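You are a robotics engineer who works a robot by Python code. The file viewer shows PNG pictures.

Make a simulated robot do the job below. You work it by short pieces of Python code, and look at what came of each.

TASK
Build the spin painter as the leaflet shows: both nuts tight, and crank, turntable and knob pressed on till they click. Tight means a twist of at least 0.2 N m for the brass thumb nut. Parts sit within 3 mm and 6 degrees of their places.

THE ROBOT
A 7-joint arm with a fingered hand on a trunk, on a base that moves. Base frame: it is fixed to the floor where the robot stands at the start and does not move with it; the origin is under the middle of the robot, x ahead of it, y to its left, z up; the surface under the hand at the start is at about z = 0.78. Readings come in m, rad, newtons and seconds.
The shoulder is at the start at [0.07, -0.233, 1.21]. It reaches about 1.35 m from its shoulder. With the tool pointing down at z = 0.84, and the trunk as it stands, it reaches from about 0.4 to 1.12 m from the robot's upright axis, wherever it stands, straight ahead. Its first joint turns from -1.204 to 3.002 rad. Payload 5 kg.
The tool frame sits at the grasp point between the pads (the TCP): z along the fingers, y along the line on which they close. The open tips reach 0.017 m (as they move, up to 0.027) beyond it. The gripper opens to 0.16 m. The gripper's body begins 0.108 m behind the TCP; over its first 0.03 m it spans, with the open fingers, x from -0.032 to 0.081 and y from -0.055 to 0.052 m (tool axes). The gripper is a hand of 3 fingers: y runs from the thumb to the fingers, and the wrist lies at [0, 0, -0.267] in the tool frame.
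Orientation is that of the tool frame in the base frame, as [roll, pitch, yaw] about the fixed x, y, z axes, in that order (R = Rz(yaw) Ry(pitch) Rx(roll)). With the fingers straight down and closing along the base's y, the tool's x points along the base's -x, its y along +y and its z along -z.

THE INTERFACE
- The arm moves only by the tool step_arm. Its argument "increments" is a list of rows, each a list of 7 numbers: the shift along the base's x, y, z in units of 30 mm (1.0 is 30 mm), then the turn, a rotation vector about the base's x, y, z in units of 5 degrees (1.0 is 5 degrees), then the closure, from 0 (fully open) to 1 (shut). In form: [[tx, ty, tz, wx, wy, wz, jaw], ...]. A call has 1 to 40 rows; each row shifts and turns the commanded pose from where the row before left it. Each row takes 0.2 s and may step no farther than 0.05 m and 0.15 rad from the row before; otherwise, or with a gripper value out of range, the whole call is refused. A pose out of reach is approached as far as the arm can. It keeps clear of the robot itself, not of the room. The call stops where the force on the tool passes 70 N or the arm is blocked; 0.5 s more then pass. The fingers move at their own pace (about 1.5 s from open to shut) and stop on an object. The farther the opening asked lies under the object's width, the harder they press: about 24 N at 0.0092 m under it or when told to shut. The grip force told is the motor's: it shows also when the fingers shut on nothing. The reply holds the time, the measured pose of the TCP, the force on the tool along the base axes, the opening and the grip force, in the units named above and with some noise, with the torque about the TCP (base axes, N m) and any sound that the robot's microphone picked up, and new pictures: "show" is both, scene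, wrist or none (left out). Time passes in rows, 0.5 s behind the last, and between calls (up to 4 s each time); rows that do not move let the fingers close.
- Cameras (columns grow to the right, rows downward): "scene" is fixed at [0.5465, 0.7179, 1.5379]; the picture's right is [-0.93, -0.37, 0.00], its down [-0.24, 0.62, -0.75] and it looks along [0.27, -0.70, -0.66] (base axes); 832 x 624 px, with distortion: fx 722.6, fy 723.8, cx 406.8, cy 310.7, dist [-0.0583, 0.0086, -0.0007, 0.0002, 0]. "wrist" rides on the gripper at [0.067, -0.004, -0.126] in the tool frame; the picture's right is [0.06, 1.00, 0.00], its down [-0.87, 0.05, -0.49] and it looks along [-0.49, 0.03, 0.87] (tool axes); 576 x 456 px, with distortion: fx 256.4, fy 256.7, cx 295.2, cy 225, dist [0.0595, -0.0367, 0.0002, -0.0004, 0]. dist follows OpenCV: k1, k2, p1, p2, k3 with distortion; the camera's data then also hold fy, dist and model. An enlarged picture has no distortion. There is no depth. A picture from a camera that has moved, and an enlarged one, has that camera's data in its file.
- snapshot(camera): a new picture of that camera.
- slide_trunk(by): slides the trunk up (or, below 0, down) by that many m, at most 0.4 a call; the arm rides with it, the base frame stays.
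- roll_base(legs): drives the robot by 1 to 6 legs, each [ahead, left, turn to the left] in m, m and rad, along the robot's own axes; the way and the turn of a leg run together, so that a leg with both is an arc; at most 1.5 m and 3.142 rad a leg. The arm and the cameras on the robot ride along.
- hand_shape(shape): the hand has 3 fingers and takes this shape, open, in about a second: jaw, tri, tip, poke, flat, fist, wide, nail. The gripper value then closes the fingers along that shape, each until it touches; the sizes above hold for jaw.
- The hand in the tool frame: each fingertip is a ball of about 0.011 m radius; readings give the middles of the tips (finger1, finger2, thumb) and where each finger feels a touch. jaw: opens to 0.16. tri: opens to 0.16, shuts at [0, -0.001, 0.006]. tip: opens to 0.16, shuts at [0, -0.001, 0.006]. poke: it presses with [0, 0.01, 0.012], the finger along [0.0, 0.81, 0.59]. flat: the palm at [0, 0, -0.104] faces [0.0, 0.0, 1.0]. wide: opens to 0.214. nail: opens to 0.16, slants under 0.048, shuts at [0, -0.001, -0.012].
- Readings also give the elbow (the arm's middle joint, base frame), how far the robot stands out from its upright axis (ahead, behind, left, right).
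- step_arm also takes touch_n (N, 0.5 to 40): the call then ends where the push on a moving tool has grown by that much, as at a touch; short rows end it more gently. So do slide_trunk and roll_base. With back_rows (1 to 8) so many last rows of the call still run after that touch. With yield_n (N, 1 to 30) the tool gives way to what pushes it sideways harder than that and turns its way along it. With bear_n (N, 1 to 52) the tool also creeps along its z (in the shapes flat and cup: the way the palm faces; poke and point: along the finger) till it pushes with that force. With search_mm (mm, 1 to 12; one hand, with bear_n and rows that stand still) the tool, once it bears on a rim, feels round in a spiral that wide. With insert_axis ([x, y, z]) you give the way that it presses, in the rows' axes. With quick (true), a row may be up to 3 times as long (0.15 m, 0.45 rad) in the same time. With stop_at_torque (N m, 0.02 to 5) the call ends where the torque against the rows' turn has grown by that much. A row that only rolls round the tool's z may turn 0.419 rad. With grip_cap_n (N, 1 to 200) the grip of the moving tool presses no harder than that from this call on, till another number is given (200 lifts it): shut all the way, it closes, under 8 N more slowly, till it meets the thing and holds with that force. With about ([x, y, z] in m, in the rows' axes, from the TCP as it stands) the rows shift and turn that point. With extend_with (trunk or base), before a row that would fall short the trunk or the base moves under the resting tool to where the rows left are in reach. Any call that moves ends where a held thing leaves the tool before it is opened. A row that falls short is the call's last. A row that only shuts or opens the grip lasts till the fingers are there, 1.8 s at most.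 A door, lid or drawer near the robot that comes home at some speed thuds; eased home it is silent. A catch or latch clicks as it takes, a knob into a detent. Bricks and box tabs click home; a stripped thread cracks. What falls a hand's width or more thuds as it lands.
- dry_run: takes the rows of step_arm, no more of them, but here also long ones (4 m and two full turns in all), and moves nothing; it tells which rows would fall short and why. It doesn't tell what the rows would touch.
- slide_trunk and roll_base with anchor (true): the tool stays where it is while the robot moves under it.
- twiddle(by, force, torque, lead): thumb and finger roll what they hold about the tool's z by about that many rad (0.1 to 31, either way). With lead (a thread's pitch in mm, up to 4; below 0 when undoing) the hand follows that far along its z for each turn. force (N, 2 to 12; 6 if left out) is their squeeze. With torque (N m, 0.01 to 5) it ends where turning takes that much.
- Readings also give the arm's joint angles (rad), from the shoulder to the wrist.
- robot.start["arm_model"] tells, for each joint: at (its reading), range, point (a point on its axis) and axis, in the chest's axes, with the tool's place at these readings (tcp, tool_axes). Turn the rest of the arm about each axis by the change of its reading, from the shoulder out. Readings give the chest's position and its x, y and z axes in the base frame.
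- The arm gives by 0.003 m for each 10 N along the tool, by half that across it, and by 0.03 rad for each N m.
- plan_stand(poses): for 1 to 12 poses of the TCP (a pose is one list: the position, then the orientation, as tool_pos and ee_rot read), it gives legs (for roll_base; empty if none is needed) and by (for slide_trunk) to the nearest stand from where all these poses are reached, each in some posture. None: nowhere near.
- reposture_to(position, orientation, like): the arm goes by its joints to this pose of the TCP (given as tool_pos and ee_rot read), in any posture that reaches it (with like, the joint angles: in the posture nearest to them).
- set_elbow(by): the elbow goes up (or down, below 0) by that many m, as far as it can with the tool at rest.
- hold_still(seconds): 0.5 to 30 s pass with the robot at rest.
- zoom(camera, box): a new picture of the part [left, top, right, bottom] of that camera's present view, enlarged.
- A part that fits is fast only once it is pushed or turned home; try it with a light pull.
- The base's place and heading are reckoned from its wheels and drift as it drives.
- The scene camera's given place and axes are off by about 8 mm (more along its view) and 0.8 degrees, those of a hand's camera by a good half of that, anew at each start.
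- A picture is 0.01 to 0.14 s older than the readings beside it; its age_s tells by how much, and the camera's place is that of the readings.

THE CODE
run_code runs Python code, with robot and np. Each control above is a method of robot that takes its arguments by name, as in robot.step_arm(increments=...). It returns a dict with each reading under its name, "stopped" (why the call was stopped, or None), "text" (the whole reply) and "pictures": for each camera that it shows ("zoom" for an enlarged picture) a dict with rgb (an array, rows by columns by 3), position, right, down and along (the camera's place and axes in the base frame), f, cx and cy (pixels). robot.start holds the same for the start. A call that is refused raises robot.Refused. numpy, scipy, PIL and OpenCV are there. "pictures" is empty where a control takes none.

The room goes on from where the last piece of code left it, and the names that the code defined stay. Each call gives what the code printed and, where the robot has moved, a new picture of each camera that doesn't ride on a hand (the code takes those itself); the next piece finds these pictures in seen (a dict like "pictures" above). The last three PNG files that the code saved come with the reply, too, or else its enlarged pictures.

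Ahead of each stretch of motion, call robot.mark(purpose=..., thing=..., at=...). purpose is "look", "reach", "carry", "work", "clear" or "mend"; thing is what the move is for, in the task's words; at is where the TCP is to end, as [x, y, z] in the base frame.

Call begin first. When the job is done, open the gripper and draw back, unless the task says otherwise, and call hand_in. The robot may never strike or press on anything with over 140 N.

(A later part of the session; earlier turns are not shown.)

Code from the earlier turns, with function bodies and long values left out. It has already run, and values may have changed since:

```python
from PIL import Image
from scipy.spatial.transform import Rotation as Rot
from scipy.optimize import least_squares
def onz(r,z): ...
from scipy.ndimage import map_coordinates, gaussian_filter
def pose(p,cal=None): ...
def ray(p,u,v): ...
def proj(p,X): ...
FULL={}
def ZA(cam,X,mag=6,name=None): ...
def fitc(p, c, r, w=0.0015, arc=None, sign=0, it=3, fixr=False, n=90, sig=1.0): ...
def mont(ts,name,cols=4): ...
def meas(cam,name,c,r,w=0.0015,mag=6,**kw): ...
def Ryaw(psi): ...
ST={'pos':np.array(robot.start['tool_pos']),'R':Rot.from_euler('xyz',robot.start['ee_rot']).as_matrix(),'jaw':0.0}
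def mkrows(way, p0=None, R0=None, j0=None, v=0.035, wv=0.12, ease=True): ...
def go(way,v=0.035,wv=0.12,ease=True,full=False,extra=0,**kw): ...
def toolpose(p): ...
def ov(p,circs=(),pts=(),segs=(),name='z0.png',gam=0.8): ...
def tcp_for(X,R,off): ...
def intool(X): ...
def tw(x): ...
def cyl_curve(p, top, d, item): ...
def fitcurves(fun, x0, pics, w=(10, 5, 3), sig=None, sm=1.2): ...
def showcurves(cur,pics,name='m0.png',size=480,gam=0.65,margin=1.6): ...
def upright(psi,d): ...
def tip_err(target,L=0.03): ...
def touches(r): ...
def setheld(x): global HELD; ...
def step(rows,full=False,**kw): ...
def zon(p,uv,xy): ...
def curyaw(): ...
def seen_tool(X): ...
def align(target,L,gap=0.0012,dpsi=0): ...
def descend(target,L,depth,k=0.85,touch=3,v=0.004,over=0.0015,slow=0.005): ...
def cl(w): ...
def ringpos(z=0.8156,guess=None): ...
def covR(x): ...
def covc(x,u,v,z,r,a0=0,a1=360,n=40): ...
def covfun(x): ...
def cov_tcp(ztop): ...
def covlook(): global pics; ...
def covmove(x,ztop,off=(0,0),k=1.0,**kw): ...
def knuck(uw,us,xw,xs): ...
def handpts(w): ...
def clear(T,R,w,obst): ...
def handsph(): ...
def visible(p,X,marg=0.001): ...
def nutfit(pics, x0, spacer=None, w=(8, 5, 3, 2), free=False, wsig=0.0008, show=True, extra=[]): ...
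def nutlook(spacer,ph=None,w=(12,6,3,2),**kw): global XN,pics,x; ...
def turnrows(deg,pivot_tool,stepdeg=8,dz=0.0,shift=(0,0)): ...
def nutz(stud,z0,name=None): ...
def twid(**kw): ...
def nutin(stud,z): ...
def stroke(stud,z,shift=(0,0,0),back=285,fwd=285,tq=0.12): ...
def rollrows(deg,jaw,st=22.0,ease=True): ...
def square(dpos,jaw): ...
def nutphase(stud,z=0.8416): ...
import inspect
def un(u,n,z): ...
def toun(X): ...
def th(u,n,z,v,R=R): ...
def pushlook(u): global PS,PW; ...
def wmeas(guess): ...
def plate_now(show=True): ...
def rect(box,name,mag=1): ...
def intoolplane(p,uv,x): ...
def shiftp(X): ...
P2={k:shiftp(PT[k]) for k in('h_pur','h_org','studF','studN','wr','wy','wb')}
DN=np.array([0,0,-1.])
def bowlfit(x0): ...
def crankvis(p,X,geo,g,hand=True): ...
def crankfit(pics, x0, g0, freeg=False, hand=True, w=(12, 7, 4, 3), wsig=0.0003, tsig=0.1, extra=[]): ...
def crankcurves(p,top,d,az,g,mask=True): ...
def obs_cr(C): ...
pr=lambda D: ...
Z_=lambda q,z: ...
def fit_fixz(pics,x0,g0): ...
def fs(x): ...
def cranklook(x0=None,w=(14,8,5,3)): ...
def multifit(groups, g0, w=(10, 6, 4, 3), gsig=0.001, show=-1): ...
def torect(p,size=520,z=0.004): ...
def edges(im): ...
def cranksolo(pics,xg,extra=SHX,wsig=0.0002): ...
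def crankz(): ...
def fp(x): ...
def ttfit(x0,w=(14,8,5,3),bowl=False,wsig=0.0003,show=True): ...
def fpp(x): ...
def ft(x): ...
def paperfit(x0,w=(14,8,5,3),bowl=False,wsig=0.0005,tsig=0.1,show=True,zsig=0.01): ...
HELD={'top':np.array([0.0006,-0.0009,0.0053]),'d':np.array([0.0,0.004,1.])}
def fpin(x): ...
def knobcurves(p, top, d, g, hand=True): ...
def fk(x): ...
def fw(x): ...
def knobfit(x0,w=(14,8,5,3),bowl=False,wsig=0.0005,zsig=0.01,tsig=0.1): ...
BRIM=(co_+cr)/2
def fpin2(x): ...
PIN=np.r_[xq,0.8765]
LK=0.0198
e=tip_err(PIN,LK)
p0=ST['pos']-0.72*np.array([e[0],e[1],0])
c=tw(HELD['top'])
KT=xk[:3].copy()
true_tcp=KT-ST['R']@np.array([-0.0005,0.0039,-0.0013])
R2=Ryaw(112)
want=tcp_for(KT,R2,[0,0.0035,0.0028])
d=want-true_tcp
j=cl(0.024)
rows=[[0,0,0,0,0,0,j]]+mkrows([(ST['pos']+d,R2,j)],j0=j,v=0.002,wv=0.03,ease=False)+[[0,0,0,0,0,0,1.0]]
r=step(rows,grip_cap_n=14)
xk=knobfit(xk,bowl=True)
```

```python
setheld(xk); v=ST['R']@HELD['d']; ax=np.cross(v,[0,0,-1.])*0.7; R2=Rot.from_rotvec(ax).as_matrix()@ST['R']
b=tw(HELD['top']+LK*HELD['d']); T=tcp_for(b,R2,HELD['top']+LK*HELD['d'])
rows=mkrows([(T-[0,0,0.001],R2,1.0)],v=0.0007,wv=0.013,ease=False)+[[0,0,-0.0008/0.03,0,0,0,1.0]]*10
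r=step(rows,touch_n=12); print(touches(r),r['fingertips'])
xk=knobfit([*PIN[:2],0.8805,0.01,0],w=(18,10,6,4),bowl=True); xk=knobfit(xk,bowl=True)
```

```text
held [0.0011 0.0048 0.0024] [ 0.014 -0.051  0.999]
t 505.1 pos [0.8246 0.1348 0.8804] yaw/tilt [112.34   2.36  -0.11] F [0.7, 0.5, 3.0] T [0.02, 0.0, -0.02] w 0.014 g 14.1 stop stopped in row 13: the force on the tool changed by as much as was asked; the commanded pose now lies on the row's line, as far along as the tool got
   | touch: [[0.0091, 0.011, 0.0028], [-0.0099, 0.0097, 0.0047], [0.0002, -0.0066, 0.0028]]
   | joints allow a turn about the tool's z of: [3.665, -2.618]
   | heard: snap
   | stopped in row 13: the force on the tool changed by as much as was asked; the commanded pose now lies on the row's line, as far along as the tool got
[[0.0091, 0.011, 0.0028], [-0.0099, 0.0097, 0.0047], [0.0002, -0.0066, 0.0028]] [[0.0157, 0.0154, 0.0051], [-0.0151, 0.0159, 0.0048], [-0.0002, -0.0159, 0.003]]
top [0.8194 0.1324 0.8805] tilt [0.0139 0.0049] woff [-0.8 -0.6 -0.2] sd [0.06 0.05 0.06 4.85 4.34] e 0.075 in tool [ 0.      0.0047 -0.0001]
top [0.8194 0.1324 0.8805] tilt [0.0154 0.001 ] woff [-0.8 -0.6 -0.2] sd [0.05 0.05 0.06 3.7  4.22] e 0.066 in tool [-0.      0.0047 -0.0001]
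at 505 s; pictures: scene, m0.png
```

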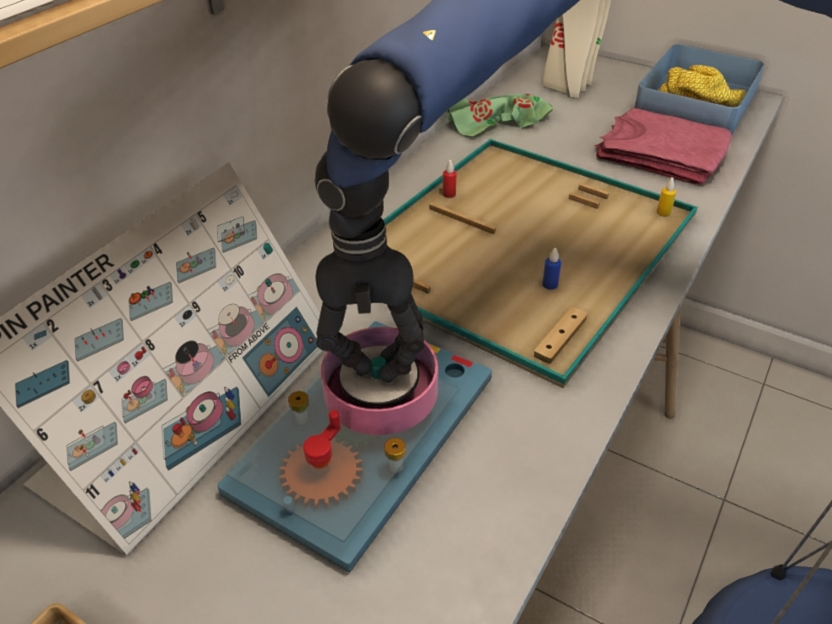

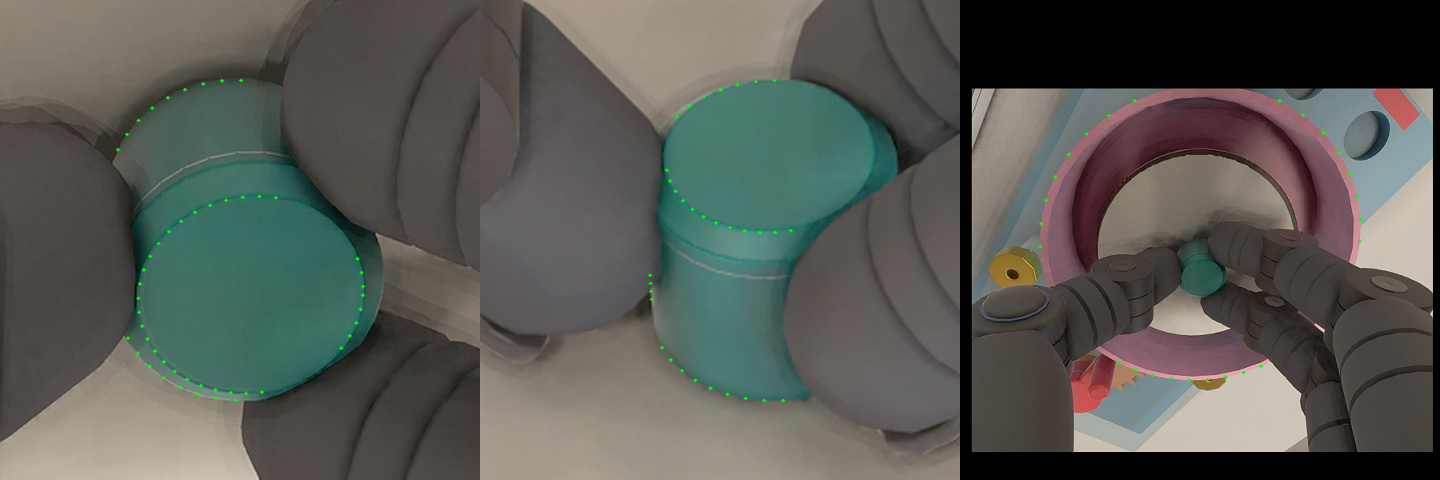

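```python
robot.mark(purpose='work',thing='teal knob: light pull to check it',at=[float(v) for v in ST['pos']+[0,0,0.003]])
pa=ZA('scene',np.r_[PIN[:2],0.86],6)
r=step([[0,0,0.001/0.03,0,0,0,1.0]]*4+[[0,0,0,0,0,0,1.0]]*4,touch_n=8)
pb_=ZA('scene',np.r_[PIN[:2],0.86],6)
C_=np.stack([edges(pa['rgb']),edges(pb_['rgb']),edges(pb_['rgb'])],-1).astype(np.uint8); Image.fromarray(C_).save('z0.png')
xk2=knobfit([*PIN[:2],0.882,0.01,0],w=(18,10,6,4),bowl=True)
```

```text
t 506.9 pos [0.8235 0.1336 0.8845] yaw/tilt [112.43   2.39  -0.2 ] F [0.7, -0.2, -0.2] T [0.01, -0.02, -0.01] w 0.0139 g 14.4 stop None
   | mean force: [0.01, 0.45, -0.12]
   | touch: [[0.0088, 0.0108, 0.0033], [-0.0097, 0.0107, 0.0045], [-0.0005, -0.0064, 0.0032]]
   | joints allow a turn about the tool's z of: [3.665, -2.618]
   err mm [-0.7 -0.9 -0.3] mrad [-1.5  0.6  1.6] est [0.824  0.1345 0.8845]
top [0.8188 0.1326 0.8827] tilt [ 0.0216 -0.0103] woff [-0.2  0.6 -1.6] sd [0.06 0.05 0.06 3.61 4.46] e 0.069 in tool [-0.0002  0.0048  0.0004]
at 507 s; pictures: scene, z0.png, m0.png
```

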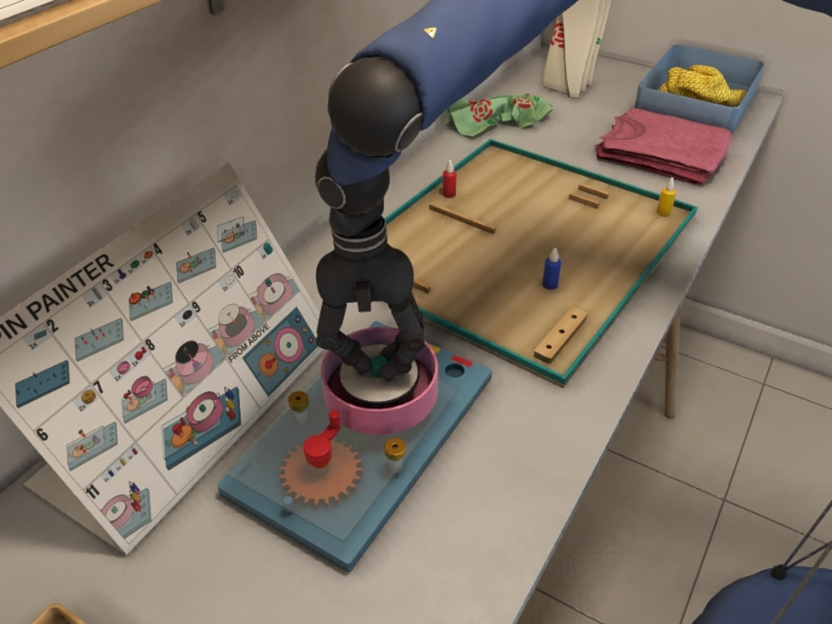

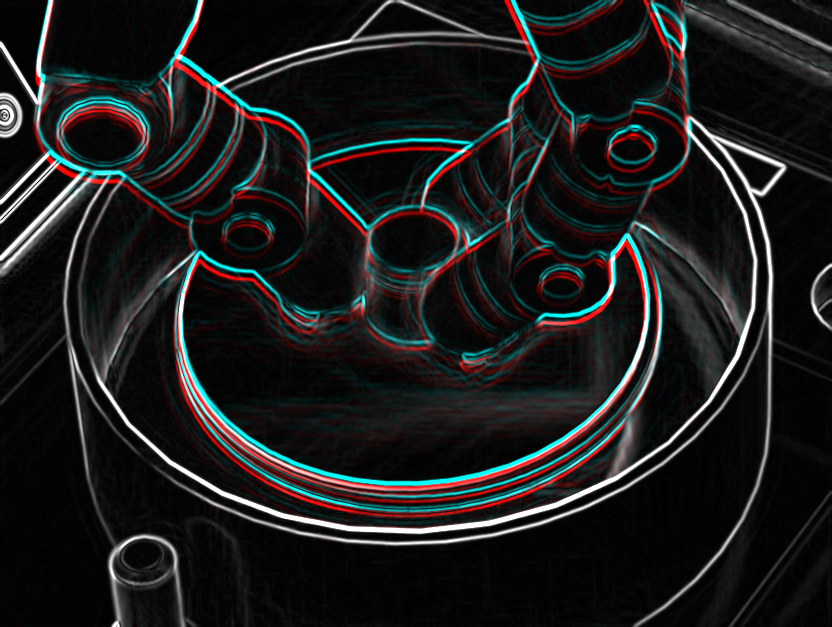

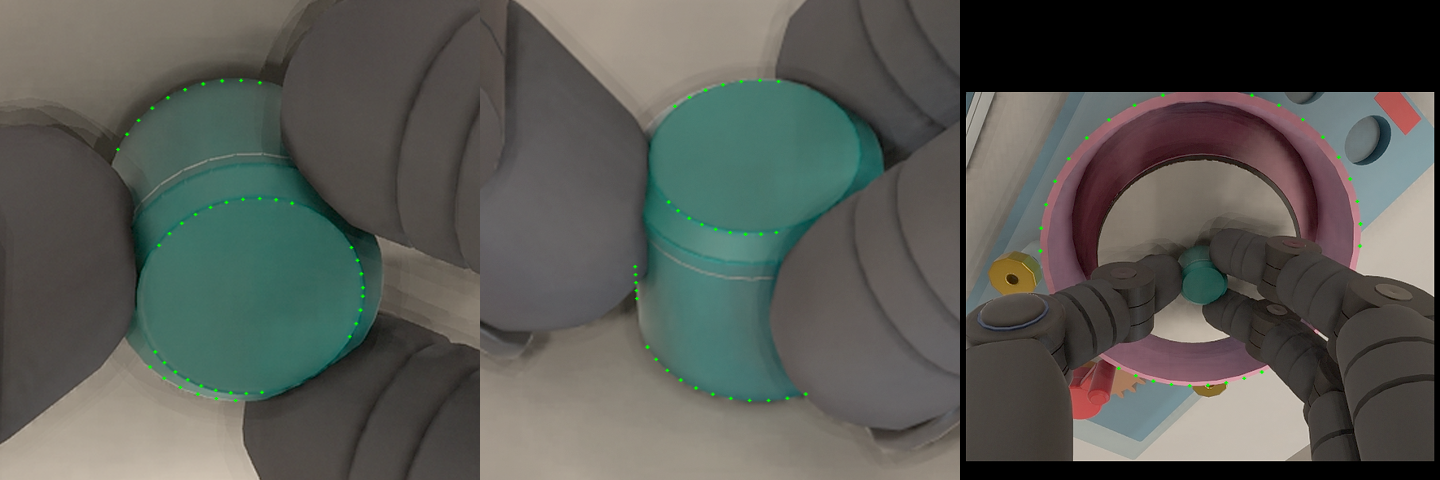

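```python
def botcurves(p,base,d,g):
    # base: centre of the bottom; d points down; g: radius, shoulder height
    top=base-g[1]*d/np.linalg.norm(d)
    out=[cyl_curve(p,top,d,('side',s,0.004,g[1]-0.002,g[0])) for s in(-1,1)]
    out+=[cyl_curve(p,top,d,('rim',g[1],g[0],*((25,155) if p['cam']=='scene' else (-155,-25))))]
    return out
GBt=np.array([0.013,0.046]); BOT={}; ts=[]
Y0=onz(ray(FULL['scene'],665,211),0.7875)
for k,c in (('yellow',Y0),('blue',[0.6627,-0.2055]),('red',[0.9027,-0.4083])):
    c=np.r_[c[:2],0.7875]; p=ZA('scene',c+[0,0,0.035],12)
    f=lambda x:[(0,X) for X in botcurves(p,np.r_[x[:2],0.7875],DN,[x[2],0.046])]
    x,sd,e=fitcurves(f,[*c[:2],0.013],[p],w=(50,30,15,8,4) if k=='yellow' else (15,8,4),sig=np.array([.02,.02,.0003])); BOT[k]=np.r_[x[:2],0.7875]; print(k,x.round(4),e,toun(x).round(3))
    ts.append(ov(p,[(BOT[k],x[2]),(BOT[k]+[0,0,0.045],x[2]),(BOT[k]+[0,0,0.0735],0.002)],name=None)[:,216:616])
mont(ts,'z0.png',3)
W_={}
for k in('wr','wy','wb'):
    o,t=meas('scene',k,P2[k],0.0139,w=0.002,mag=14); W_[k]=o['c']; print(k,o['c'].round(4),round(o['r'],5),round(o['e']*1e3,2))
p=ZA('scene',W_['wr'],16); c,r_,e,_=fitc(p,W_['wr']-[0,0,0.0105],0.0139,0.003,arc=[(-130,0)],fixr=True); print('well floor',zon(p,proj(p,c),W_['wr']),e)
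def obst(placed):
    o={'bowl':('c',BRIM,0.075,0.8717)}
    for k in placed: o[k]=('c',W_[k],0.013,0.837); o[k+'tip']=('c',W_[k],0.0065,0.863)
    return o
for k,placed,yaws in(('wy',[],(70,79,88,100)),('wb',['wy'],(120,130,140,150,160)),('wr',['wy'],(10,20,30,40))):
    for yaw in yaws:
        R=Ryaw(yaw); T=tcp_for(np.r_[W_[k][:2],0.832],R,[0,0.003,0]); print(k,yaw,{a:(float(v[0]),v[1]) for a,v in clear(T,R,0.028,obst(placed)).items()})
```

```text
yellow [ 0.5109 -0.4814  0.013 ] 0.05945274296504937 [0.483 0.047]
blue [ 0.6628 -0.2057  0.0129] 0.036972963701373276 [0.176 0.116]
red [ 0.9026 -0.4081  0.013 ] 0.03738403260441823 [0.303 0.402]
wr [0.7458 0.0391 0.7992] 0.01393 0.02
wy [0.7984 0.0294 0.7992] 0.01349 0.59
wb [0.8542 0.0193 0.7992] 0.01382 0.55
well floor (np.float64(0.7868), np.float64(0.0006)) 0.00025100687817349726
wy 70 {'bowl': (2.6, 2)}
wy 79 {'bowl': (6.3, 2)}
wy 88 {'bowl': (10.2, 2)}
wy 100 {'bowl': (8.5, 0)}
wb 120 {'bowl': (24.8, 2), 'wy': (-1.0, 2), 'wytip': (2.5, 2)}
wb 130 {'bowl': (19.5, 0), 'wy': (4.0, 2), 'wytip': (9.9, 2)}
wb 140 {'bowl': (10.6, 0), 'wy': (9.7, 2), 'wytip': (16.2, 2)}
wb 150 {'bowl': (1.7, 0), 'wy': (14.6, 2), 'wytip': (21.1, 2)}
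wb 160 {'bowl': (-6.2, 0), 'wy': (18.8, 2), 'wytip': (25.3, 2)}
wr 10 {'bowl': (-8.9, 2), 'wy': (26.3, 0), 'wytip': (32.8, 0)}
wr 20 {'bowl': (-1.5, 2), 'wy': (21.0, 0), 'wytip': (27.4, 0)}
wr 30 {'bowl': (6.8, 2), 'wy': (15.2, 0), 'wytip': (20.9, 0)}
wr 40 {'bowl': (14.2, 2), 'wy': (9.3, 0), 'wytip': (13.8, 0)}
at 507 s; pictures: z0.png
```

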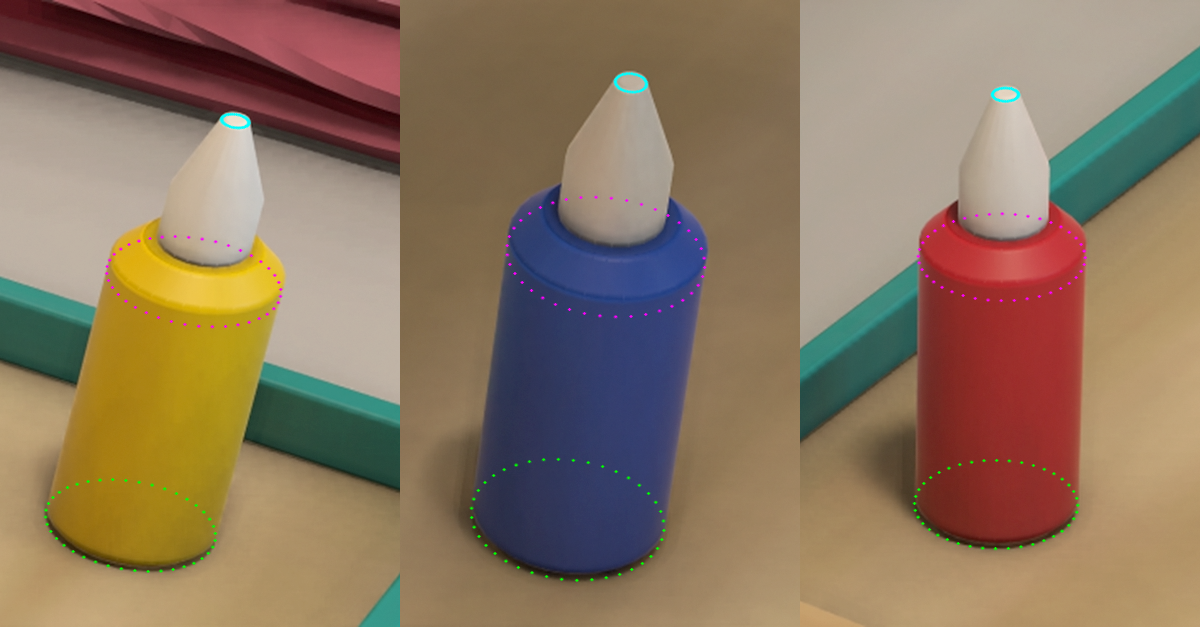

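```python
W_={'wr':np.array([0.7458,0.0391,0.7992]),'wy':np.array([0.7998,0.0285,0.7992]),'wb':np.array([0.8538,0.0180,0.7992])}
r=step([[0,0,-0.001/0.03,0,0,0,1.0]]*4,touch_n=3)
p0=ST['pos'].copy()
robot.mark(purpose='clear',thing='teal knob',at=[float(v) for v in p0+[0,0,0.03]])
step([[0,0,0,0,0,0,cl(0.028)]])
def tobottle(k,yaw,first,zs=0.905):
    R=Ryaw(yaw); G=tcp_for(np.r_[BOT[k][:2],0.832],R,[0,0.002,0]); p0=ST['pos'].copy(); y0=curyaw()
    robot.mark(purpose='reach',thing=k+' bottle',at=[float(v) for v in G])
    r=go(first+[(np.r_[(p0+0.55*(G-p0))[:2],zs],Ryaw(0.4*y0+0.6*yaw),cl(0.031)),(np.r_[(p0+0.96*(G-p0))[:2],0.897],R,cl(0.031),0.04),(G+[0,0,0.05],R,None,0.02),(G+[0,0,0.022],R,None,0.012)],v=0.045,extra=1)
    print(r['fingertips']); return botlook(k)
def botlook(k):
    pw=ZA('wrist',BOT[k]+[0,0,0.035],3)
    cur=lambda x:[cyl_curve(pw,np.r_[x[:2],0.8352],DN,('side',s,0.003,0.04,0.013)) for s in(-1,1)]+[cyl_curve(pw,np.r_[x[:2],0.8352],DN,('rim',0.0472,0.0129,-150,-30))]
    sel=[(j,np.where(visible(pw,X))[0]) for j,X in enumerate(cur(BOT[k]))]
    f=lambda x:[(0,cur(x)[j][s]) for j,s in sel if len(s)>3]
    xw,sd,e=fitcurves(f,BOT[k][:2],[pw],w=(30,15,8,4)); t=seen_tool(np.r_[xw,0.8265]); print(xw.round(4),round(e,3),'in tool',t.round(4)); showcurves(f(xw),[pw],name='z0.png',size=500,margin=3); return t
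t=tobottle('yellow',100,[(p0+[0,0,0.018],None,None,0.012),(p0+[-0.01,-0.018,0.034],Ryaw(111),None,0.024)],zs=0.91)
```

```text
t 508.1 pos [0.8242 0.134  0.8809] yaw/tilt [112.33   2.33  -0.12] F [-0.5, 0.3, 1.8] T [0.05, 0.04, 0.03] w 0.0139 g 13.5 stop None
   | touch: [[0.0086, 0.0102, 0.0032], [-0.0096, 0.0101, 0.0047], [0.0, -0.0073, 0.003]]
   | joints allow a turn about the tool's z of: [3.665, -2.618]
   err mm [-0.  -0.7  0.4] mrad [-0.3 -0.6 -0.2] est [0.8241 0.1344 0.8806]
t 509.3 pos [0.8242 0.1341 0.8805] yaw/tilt [112.33   2.3   -0.16] F [-0.1, 0.1, 1.4] T [0.01, -0.01, 0.0] w 0.0274 g 0.1 stop None
   | mean force: [0.11, 0.02, 1.54]
   | touch: [-, -, [0.0031, -0.03, 0.0186]]
   | joints allow a turn about the tool's z of: [3.665, -2.618]
   err mm [-0.1 -0.7  0. ] mrad [-0.9 -1.  -0.1] est [0.8241 0.1343 0.8806]
t 514.4 pos [ 0.512  -0.4827  0.8522] yaw/tilt [99.78 -0.17 -0.29] F [1.0, 0.1, -0.6] T [0.03, 0.0, 0.02] w 0.0295 g 0.1 stop None
   | joints allow a turn about the tool's z of: [3.84, -2.094]
   err mm [-0.9 -2.  -1.7] mrad [-5.7 -3.1 -3.8] est [ 0.5124 -0.482   0.8529]
[[0.0145, 0.026, 0.0054], [-0.0153, 0.0265, 0.0069], [0.0004, -0.028, 0.0045]]
[ 0.5106 -0.4809] 0.12 in tool [-0.0021  0.001   0.0257]
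at 514 s; pictures: scene, z0.png
```

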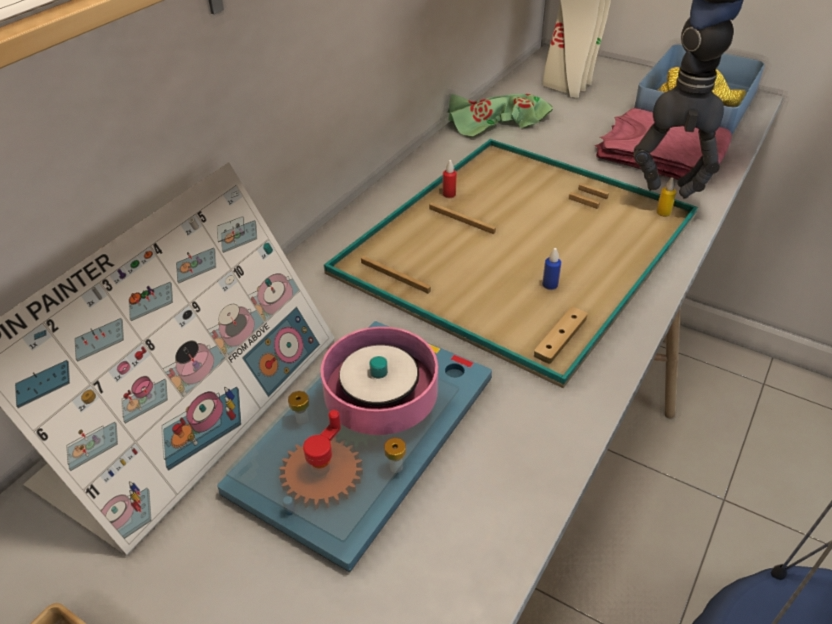

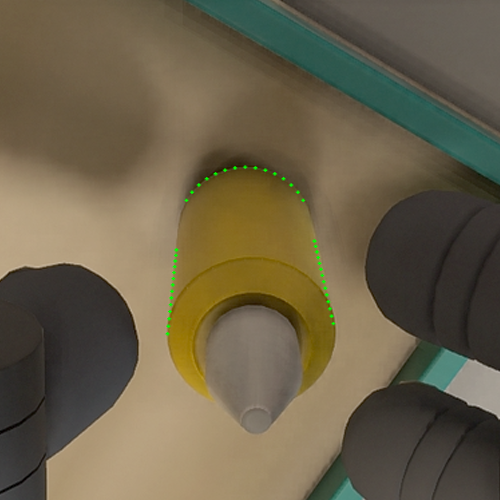

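```python
HB=0.0477
def botfit(x0,w=(14,8,5,3),well=None,wsig=0.0005,zsig=0.01,bowl=False):
    # x: shoulder centre, tilt, wrist offset
    c=np.array(x0[:3]); pics=[ZA('wrist',c-[0,0,0.014],3.2),ZA('scene',c-[0,0,0.008],9)]+([ZA('wrist',well,6)] if well is not None else [])
    def curves(x):
        d=np.array([x[3],x[4],-1.]); d/=np.linalg.norm(d); wo=x[5:8]; out=[]
        for i in (0,1):
            top=x[:3]-(wo if i==0 else 0); p=pics[i]
            out+=[(i,cyl_curve(p,top,d,('side',s,0.002,HB-0.003,0.01297))) for s in(-1,1)]
            out+=[(i,cyl_curve(p,top,d,('rim',HB-0.0004,0.0129,*((-155,-25) if i==0 else (25,155)))))]
            out+=[(i,cyl_curve(p,top,d,('rim',-0.0258,0.0021,*((10,170) if i==0 else (200,340)))))]
            if i==1: out+=[(i,cyl_curve(p,top,d,('side',s,-0.012,-0.006,0.007))) for s in(-1,1)]
        if well is not None: out+=[(2,cyl_curve(pics[2],well-wo,DN,('rim',0,0.01393,-165,-15)))]
        return out
    x=np.r_[x0[:5],0,0,0]; sel=[]
    for j,(i,X) in enumerate(curves(x)):
        ok=visible(pics[i],X,0.001)
        o=pose(pics[i])[0]; tt=np.linspace(0.002,0.2,100); v=o-X; v/=np.linalg.norm(v,axis=1)[:,None]; Q=X[:,None]+tt[None,:,None]*v[:,None]
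        ok&=~((np.linalg.norm(Q[...,:2]-BRIM[:2],axis=2)<0.0765)&(Q[...,2]<0.873)&(Q[...,2]>0.826)).any(1)
        idx=np.where(ok)[0]
        for seg in np.split(idx,np.where(np.diff(idx)>1)[0]+1):
            if len(seg)>=3: sel.append((j,seg))
    def f(x):
        C=curves(x); return [(C[j][0],C[j][1][s]) for j,s in sel]
    x,sd,e=fitcurves(f,x,pics,w=w,sig=np.array([.01,.01,zsig,.1,.1,wsig,wsig,wsig])); tp,tR=toolpose(pics[0]); d=np.array([x[3],x[4],-1.]); d/=np.linalg.norm(d)
    print('shoulder',x[:3].round(4),'base',(x[:3]+HB*d).round(4),'tilt',x[3:5].round(4),'woff',(x[5:]*1e3).round(1),'sd',(sd[:5]*1e3).round(2),'e',round(e,3),'in tool',(tR.T@(x[:3]-x[5:]-tp)).round(4),(tR.T@d).round(3))
    showcurves(f(x),pics,size=480,margin=1.3,gam=0.7); return x
def grabbottle(k,t):
    d=ST['R']@np.array([0.9*t[0],0.9*(t[1]-0.002),0]); p0=ST['pos']+[d[0],d[1],0]
    r=go([(p0-[0,0,0.004],Ryaw(round(curyaw())),None,0.004),(np.r_[p0[:2],0.832],None,None,0.005)],ease=False,touch_n=2)
    if r['stopped']: return None
    r=step([[0,0,0,0,0,0,1.0]],grip_cap_n=9); print(touches(r),r['fingertips'])
    c=tw([0,0.003,0]); x=botfit([c[0],c[1],0.8355,0,0],w=(30,18,10,5),zsig=0.0005); x=botfit(x,zsig=0.0005); setheld(x); return x
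xb=grabbottle('yellow',t)
```

```text
t 516.0 pos [ 0.5123 -0.481   0.8315] yaw/tilt [99.8  -0.21 -0.33] F [-0.7, -0.3, 1.4] T [0.04, 0.01, -0.01] w 0.0295 g 0.1 stop None
   | joints allow a turn about the tool's z of: [3.84, -2.094]
   err mm [-1.1 -2.4 -1.6] mrad [-9.6 -5.8 -5.9] est [ 0.5128 -0.4803  0.8318]
t 517.1 pos [ 0.5125 -0.4809  0.8315] yaw/tilt [99.79 -0.22 -0.3 ] F [-0.2, -0.4, -0.3] T [0.0, -0.03, 0.01] w 0.0144 g 6.6 stop None
   | mean force: [0.19, -0.06, 0.18]
   | touch: [[0.0086, 0.0134, 0.0061], [-0.01, 0.0129, 0.0072], [0.0011, -0.0088, 0.0051]]
   | joints allow a turn about the tool's z of: [3.84, -2.094]
   err mm [-1.  -2.4 -1.5] mrad [-9.2 -6.  -6. ] est [ 0.5127 -0.4804  0.8318]
[[0.0086, 0.0134, 0.0061], [-0.01, 0.0129, 0.0072], [0.0011, -0.0088, 0.0051]] [[0.0158, 0.019, 0.0062], [-0.0148, 0.0191, 0.0074], [-0.0005, -0.0186, 0.005]]
shoulder [ 0.509  -0.4713  0.8416] base [ 0.5098 -0.4702  0.7939] tilt [0.0165 0.0228] woff [ 0.2 11.   4.1] sd [0.05 1.29 0.76 0.97 2.4 ] e 0.056 in tool [ 0.0007  0.0038 -0.006 ] [-0.026 -0.017  1.   ]
shoulder [ 0.5089 -0.4714  0.8415] base [ 0.5099 -0.47    0.7938] tilt [0.0204 0.0289] woff [-1.1  0.5 -0.3] sd [0.03 0.67 0.39 1.05 2.29] e 0.109 in tool [-0.0092  0.0008 -0.0103] [-0.031 -0.022  0.999]
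held [-0.0095  0.0022 -0.0098] [-0.028 -0.024  0.999]
at 517 s; pictures: scene, m0.png
```

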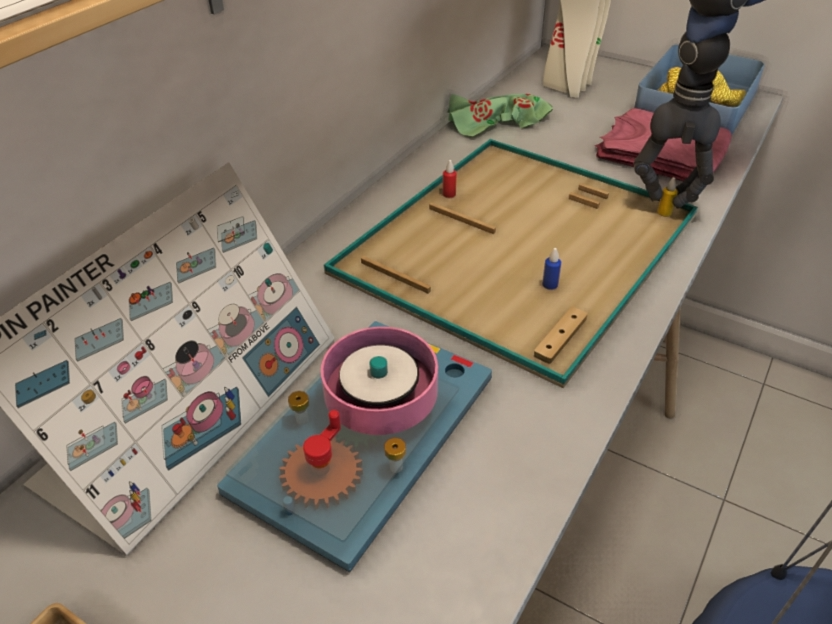

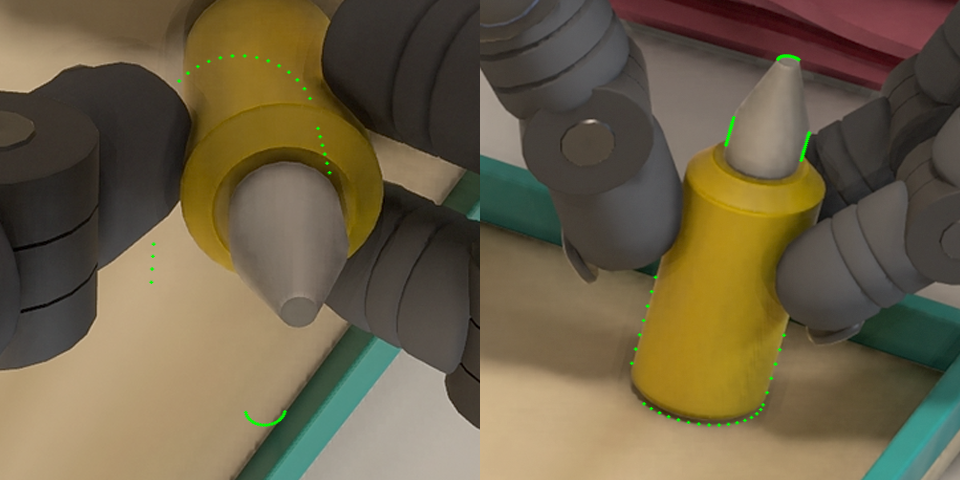

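```python
def fitcurves(fun,x0,pics,w=(10,5,3),sig=None,sm=1.2):
    ims=[gaussian_filter(np.sqrt(p['rgb'].astype(float))*16,(sm,sm,0)) for p in pics]; x=np.array(x0,float); x00=x.copy()
    for ww in w:
        E=[]
        for i,X in fun(x):
            q=proj(pics[i],X); t=np.gradient(q,axis=0); t/=np.linalg.norm(t,axis=1)[:,None]+1e-12; n=np.c_[-t[:,1],t[:,0]]
            mm=np.linalg.norm(X.mean(0)-pose(pics[i])[0])/pics[i]['f']*1e3
            s=np.linspace(-1,1,41)*ww*0.1/mm; P=q[:,None]+s[None,:,None]*n[:,None]
            val=np.stack([map_coordinates(ims[i][...,ch],[P[...,1],P[...,0]],order=1,mode='nearest') for ch in range(3)],-1)
            G=np.linalg.norm(np.gradient(val,axis=1),axis=2); j=G.argmax(1); E.append((q+s[j][:,None]*n,n,mm))
        sc=max(1.0,ww/5)
        def raw(x): return np.concatenate([((proj(pics[i],X)-e)*n).sum(1)*mm/0.1 for (i,X),(e,n,mm) in zip(fun(x),E)])
        def res(x):
            r=raw(x)/sc; r=0.5*np.sign(r)*np.sqrt(np.log1p(r*r))
            return np.concatenate([r]+([(x-x00)/sig] if sig is not None else []))
        so=least_squares(res,x,x_scale=1e-3); x=so.x
    return x,np.sqrt(np.diag(np.linalg.pinv(so.jac.T@so.jac))),float(np.median(np.abs(raw(x))))*0.1
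c=tw([0,0.003,0]); xb=botfit([c[0],c[1],0.8353,0.02,0],w=(30,18,10,5),zsig=0.0003,wsig=0.001); xb=botfit(xb,zsig=0.0003,wsig=0.001); setheld(xb)
```

```text
shoulder [ 0.5086 -0.4826  0.8355] base [ 0.5095 -0.482   0.7878] tilt [0.0186 0.0119] woff [ 0.2 -1.2 -0.4] sd [0.05 0.45 0.25 1.33 3.2 ] e 0.081 in tool [-0.0002  0.004  -0.0044] [-0.014 -0.017  1.   ]
shoulder [ 0.5086 -0.4825  0.8356] base [ 0.5096 -0.482   0.7879] tilt [0.0199 0.0102] woff [ 0.1 -1.2 -0.1] sd [0.04 0.44 0.25 1.39 2.84] e 0.078 in tool [-0.0003  0.004  -0.0041] [-0.013 -0.018  1.   ]
held [ 0.0013  0.0044 -0.0038] [-0.01 -0.02  1.  ]
at 517 s; pictures: m0.png
```

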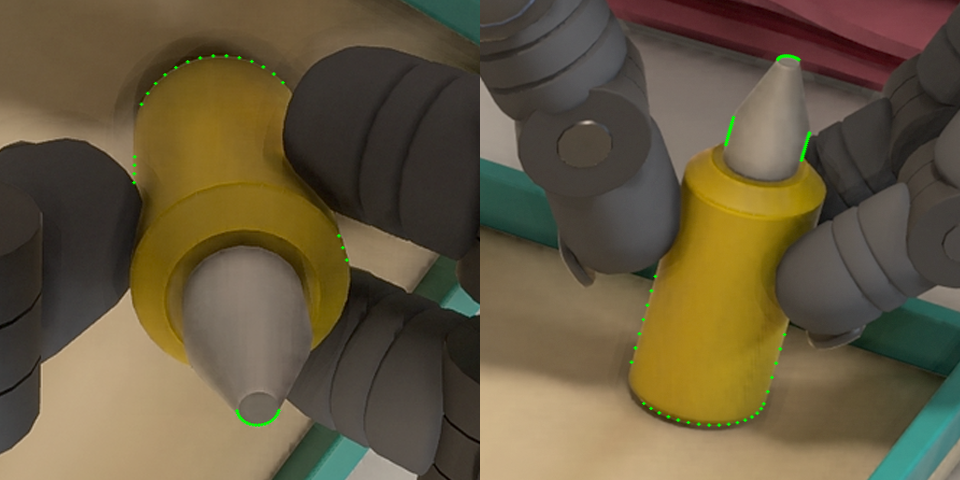

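```python
def carrybottle(k,wk,yaw,x,zs=0.92,side=(0,0)):
    global HELD
    tp,tR=toolpose(FULL['wrist']); d=np.array([x[3],x[4],-1.]); d/=np.linalg.norm(d)
    HELD={'top':0.5*(tR.T@(x[:3]-x[5:8]-tp))+0.5*np.array([0,0.004,(tR.T@(x[:3]-x[5:8]-tp))[2]]),'d':tR.T@d}
    R=upright(yaw,HELD['d']); T=tcp_for(W_[wk]+[0,0,0.0045],R,HELD['top']+HB*HELD['d']); p0=ST['pos'].copy(); y0=curyaw(); u=(T-p0)*[1,1,0]; L=np.linalg.norm(u); u/=L
    robot.mark(purpose='carry',thing=k+' bottle',at=[float(v) for v in T-[0,0,0.016]])
    r=go([(p0+[0,0,0.016],None,None,0.01),(p0+0.02*u+[0,0,0.6*(zs-p0[2])],None,None,0.024),(np.r_[(p0+0.07*u)[:2],zs],upright(y0+(yaw-y0)*0.15,HELD['d']),None,0.034),(np.r_[(T-0.09*u)[:2]+side,zs],R),(T-0.012*u+[0,0,0.03],R,None,0.028),(T+[0,0,0.012],R,None,0.014),(T,R,None,0.007)],v=0.042,extra=1)
    print(touches(r))
    if r['stopped']: return None
    c=tw(HELD['top']); x=botfit([*c,0,0],w=(30,18,10,5),well=W_[wk],wsig=0.0008); x=botfit(x,well=W_[wk],wsig=0.0008); setheld(x); print('tip err',tip_err(W_[wk],HB).round(4)); return x
xb=carrybottle('yellow','wy',92,xb)
```

```text
t 522.0 pos [0.803  0.028  0.8456] yaw/tilt [92.09  0.91 -0.78] F [-0.6, 0.5, -0.6] T [-0.01, 0.01, 0.0] w 0.0145 g 9.1 stop None
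   | touch: [[0.0084, 0.0127, 0.0059], [-0.0099, 0.0115, 0.0053], [0.0011, -0.009, 0.0048]]
   | joints allow a turn about the tool's z of: [3.316, -2.967]
   err mm [-1.4 -2.1 -2.8] mrad [-7.6 -5.3 -2.5] est [0.8034 0.0283 0.8462]
[[0.0084, 0.0127, 0.0059], [-0.0099, 0.0115, 0.0053], [0.0011, -0.009, 0.0048]]
shoulder [0.8002 0.0273 0.8499] base [0.8004 0.0262 0.8022] tilt [ 0.0035 -0.0216] woff [ 1.1 -0.9 -0.4] sd [0.07 0.11 0.18 2.12 3.63] e 0.038 in tool [-0.0002  0.0039 -0.0046] [ 0.009 -0.019  1.   ]
shoulder [0.8002 0.0273 0.8499] base [0.8004 0.0262 0.8022] tilt [ 0.0038 -0.022 ] woff [ 1.  -0.9 -0.4] sd [0.06 0.12 0.18 2.05 3.64] e 0.041 in tool [-0.0002  0.0039 -0.0046] [ 0.009 -0.019  1.   ]
held [ 0.001   0.0033 -0.0036] [ 0.009 -0.02   1.   ]
tip err [ 0.0006 -0.0023  0.003 ]
at 522 s; pictures: scene, m0.png
```

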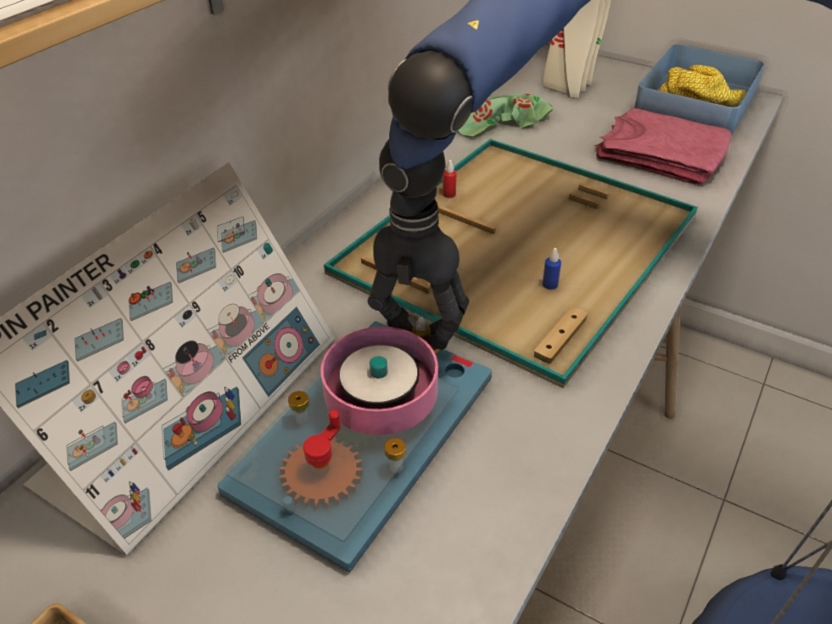

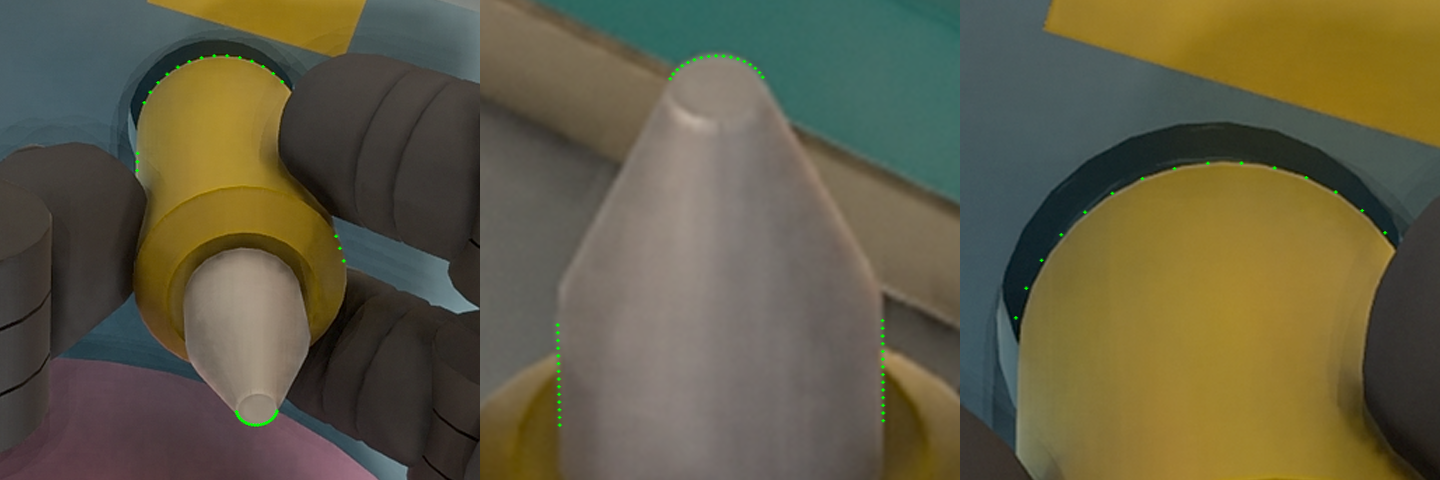

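```python
src=inspect.getsource(botfit).replace("def botfit(x0,","def botfit(x0,wo0=(0,0,0),").replace("x=np.r_[x0[:5],0,0,0]","x=np.r_[x0[:5],wo0]")
exec(src)
def wellook(wk):
    p=ZA('wrist',W_[wk],6); o=pose(p)[0]; a=np.degrees(np.arctan2(*(o-W_[wk])[[1,0]]))
    cw,r_,e,Q=fitc(p,W_[wk],0.01393,0.003,arc=[(a-80,a+50)],sign=1,fixr=True); wo=W_[wk]-cw; print('well seen',cw.round(4),round(e*1e3,2))
    c=tw(HELD['top']); d=ST['R']@HELD['d']
    x=botfit([*c,*(d[:2]/-d[2])],wo0=wo,w=(22,14,8),wsig=0.0002)
    x=botfit(x,wo0=wo,w=(6,4,3),well=W_[wk],wsig=0.0008); setheld(x); print('tip err',tip_err(W_[wk],HB).round(4)); return x
xb=wellook('wy')
```

```text
well seen [0.7998 0.027  0.7992] 0.02
shoulder [0.7999 0.0282 0.8515] base [0.8007 0.0258 0.8038] tilt [ 0.0173 -0.0511] woff [0.1 1.6 0. ] sd [0.09 0.16 0.17 2.91 2.49] e 0.042 in tool [ 0.0013  0.0034 -0.0058] [ 0.039 -0.032  0.999]
shoulder [0.7999 0.0282 0.8515] base [0.8007 0.0257 0.8039] tilt [ 0.0168 -0.0523] woff [0.1 1.5 0.1] sd [0.06 0.12 0.2  2.26 3.92] e 0.05 in tool [ 0.0013  0.0034 -0.0057] [ 0.04  -0.031  0.999]
held [ 0.0001  0.0036 -0.0052] [ 0.04  -0.032  0.999]
tip err [ 0.0009 -0.0028  0.0047]
at 522 s; pictures: m0.png
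```

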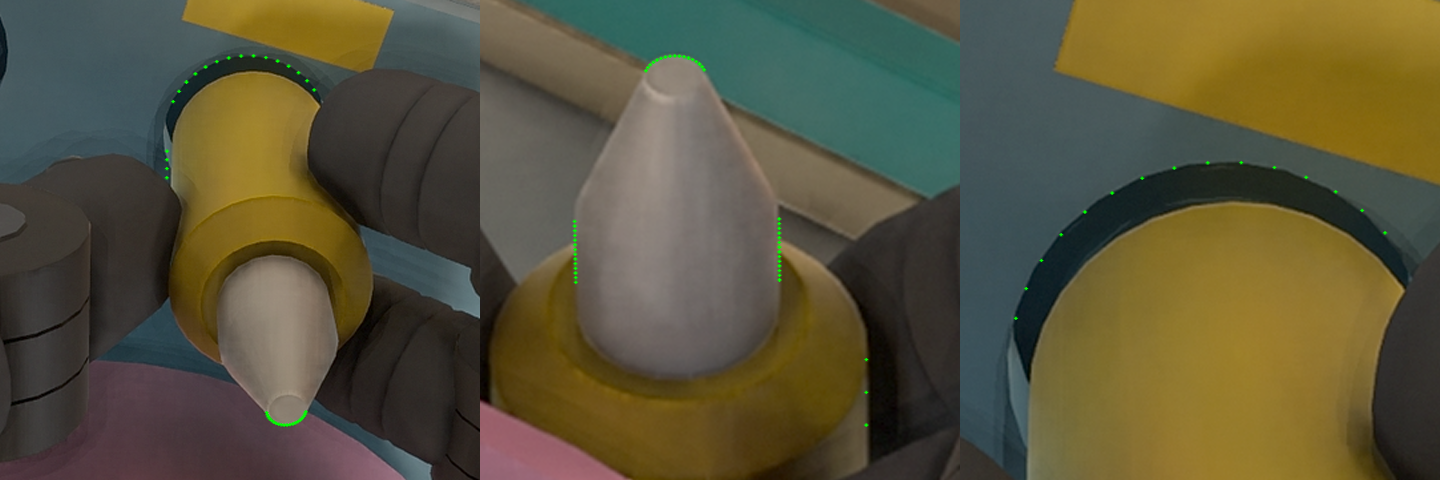

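```python
def wellook(wk,name='z0.png'):
    global HELD
    p=ZA('wrist',W_[wk]+[0,0,0.002],6); o=pose(p)[0]; a=np.degrees(np.arctan2(*(o-W_[wk])[[1,0]]))
    cw,r_,e,Q=fitc(p,W_[wk],0.01393,0.003,arc=[(a-80,a+45)],sign=1,fixr=True); wo=W_[wk]-cw
    top=tw(HELD['top']); d=ST['R']@HELD['d']; tip0=top-0.0258*d
    # nozzle tip in both cameras
    pa=ZA('wrist',tip0,6); pb=ZA('scene',tip0,20)
    f=lambda x:[(0,cyl_curve(pa,x-wo,DN,('rim',0,0.0021,10,170))),(1,cyl_curve(pb,x,DN,('rim',0,0.0021,200,340))),(1,cyl_curve(pb,x,d,('side',-1,0.0138,0.0198,0.007))),(1,cyl_curve(pb,x,d,('side',1,0.0138,0.0198,0.007)))]
    tip,sd,e2=fitcurves(f,tip0,[pa,pb],w=(25,14,7,4),sig=np.array([.003]*3))
    zb=0.5*(tip[2]-0.0735)+0.5*(top[2]-HB)
    b0=np.r_[(top+HB*d-wo)[:2],zb+0.0004]; ims=p['rgb'].astype(float); ref=map_coordinates(ims[...,0],proj(p,b0+0.009*np.array([np.cos(np.radians(a)),np.sin(np.radians(a)),0])+[0,0,0.002])[::-1,None])[0]
    # foot edge: where the bottle's colour ends
    col=ims[tuple(np.round(proj(p,b0+0.013*np.array([np.cos(np.radians(a)),np.sin(np.radians(a)),0])+[0,0,0.012])[::-1]).astype(int))]; ch=ims/(ims.sum(2,keepdims=True)+20); cc=col/(col.sum()+20)
    m=np.clip(1-np.linalg.norm(ch-cc,axis=2)/0.12,0,1)*np.clip(ims.sum(2)/col.sum()/0.6,0,1); q=dict(p); q['rgb']=np.repeat((m*255)[...,None],3,2)
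    cb,rb,eb,_=fitc(q,b0,0.0129,0.003,arc=[(a-70,a+45)],sign=-1,fixr=True)
    base=cb+wo-[0,0,0.0004]; dd=base-tip; dd/=np.linalg.norm(dd)
    print('well seen',cw.round(4),round(e*1e3,2),'tip',tip.round(4),round(e2,2),'base',base.round(4),round(eb*1e3,2),'tilt',dd[:2].round(4))
    HELD={'top':intool(base-HB*dd),'d':ST['R'].T@dd}; print('tip err',tip_err(W_[wk],HB).round(4),HELD['top'].round(4),HELD['d'].round(3))
    ov(p,[(cw,0.01393),(cb,0.0129)],name=name); showcurves(f(tip),[pa,pb],size=300)
HELD={'top':np.array([0,0.0038,-0.0043]),'d':np.array([0.0,-0.018,1.])}
wellook('wy')
```

```text
well seen [0.7998 0.027  0.7992] 0.02 tip [0.7995 0.0295 0.8773] 0.05 base [0.7991 0.0288 0.8033] 0.03 tilt [-0.0042 -0.0091]
tip err [-0.0007  0.0003  0.0041] [-0.001   0.0041 -0.0048] [-0.004 -0.012  1.   ]
at 522 s; pictures: z0.png, m0.png
```

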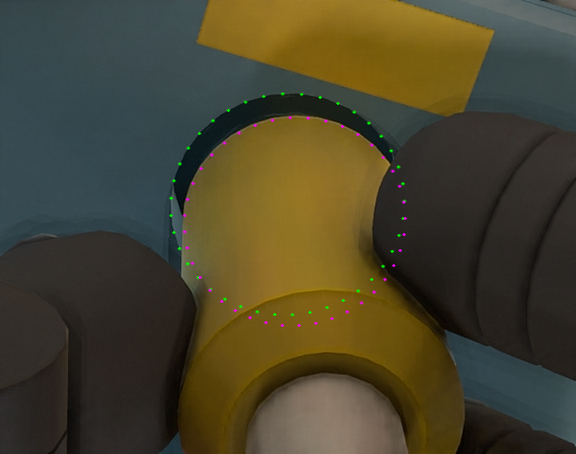

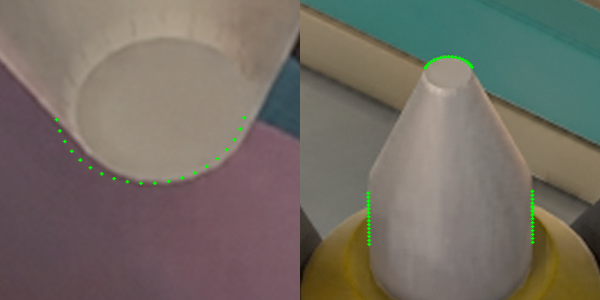

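```python
r=descend(W_['wy'],HB,0.013,k=0.8,touch=2.5,v=0.003,slow=0.002,over=0.0015); print(touches(r))
ZA('wrist',W_['wy']+[0,0,0.015],3.5,'z0.png')
```

```text
t 524.5 pos [0.8039 0.0289 0.8305] yaw/tilt [92.19  0.9  -0.7 ] F [0.3, -0.1, 1.8] T [0.01, 0.03, 0.01] w 0.0144 g 8.8 stop stopped in row 9: the force on the tool changed by as much as was asked; the commanded pose now lies on the row's line, as far along as the tool got
   | touch: [[0.0096, 0.0123, 0.0065], [-0.0111, 0.0126, 0.0066], [0.0012, -0.0094, 0.0048]]
   | joints allow a turn about the tool's z of: [3.316, -2.967]
   | stopped in row 9: the force on the tool changed by as much as was asked; the commanded pose now lies on the row's line, as far along as the tool got
tip [ 0.      0.0007 -0.0115]
[[0.0096, 0.0123, 0.0065], [-0.0111, 0.0126, 0.0066], [0.0012, -0.0094, 0.0048]]
at 525 s; pictures: scene, z0.png
```

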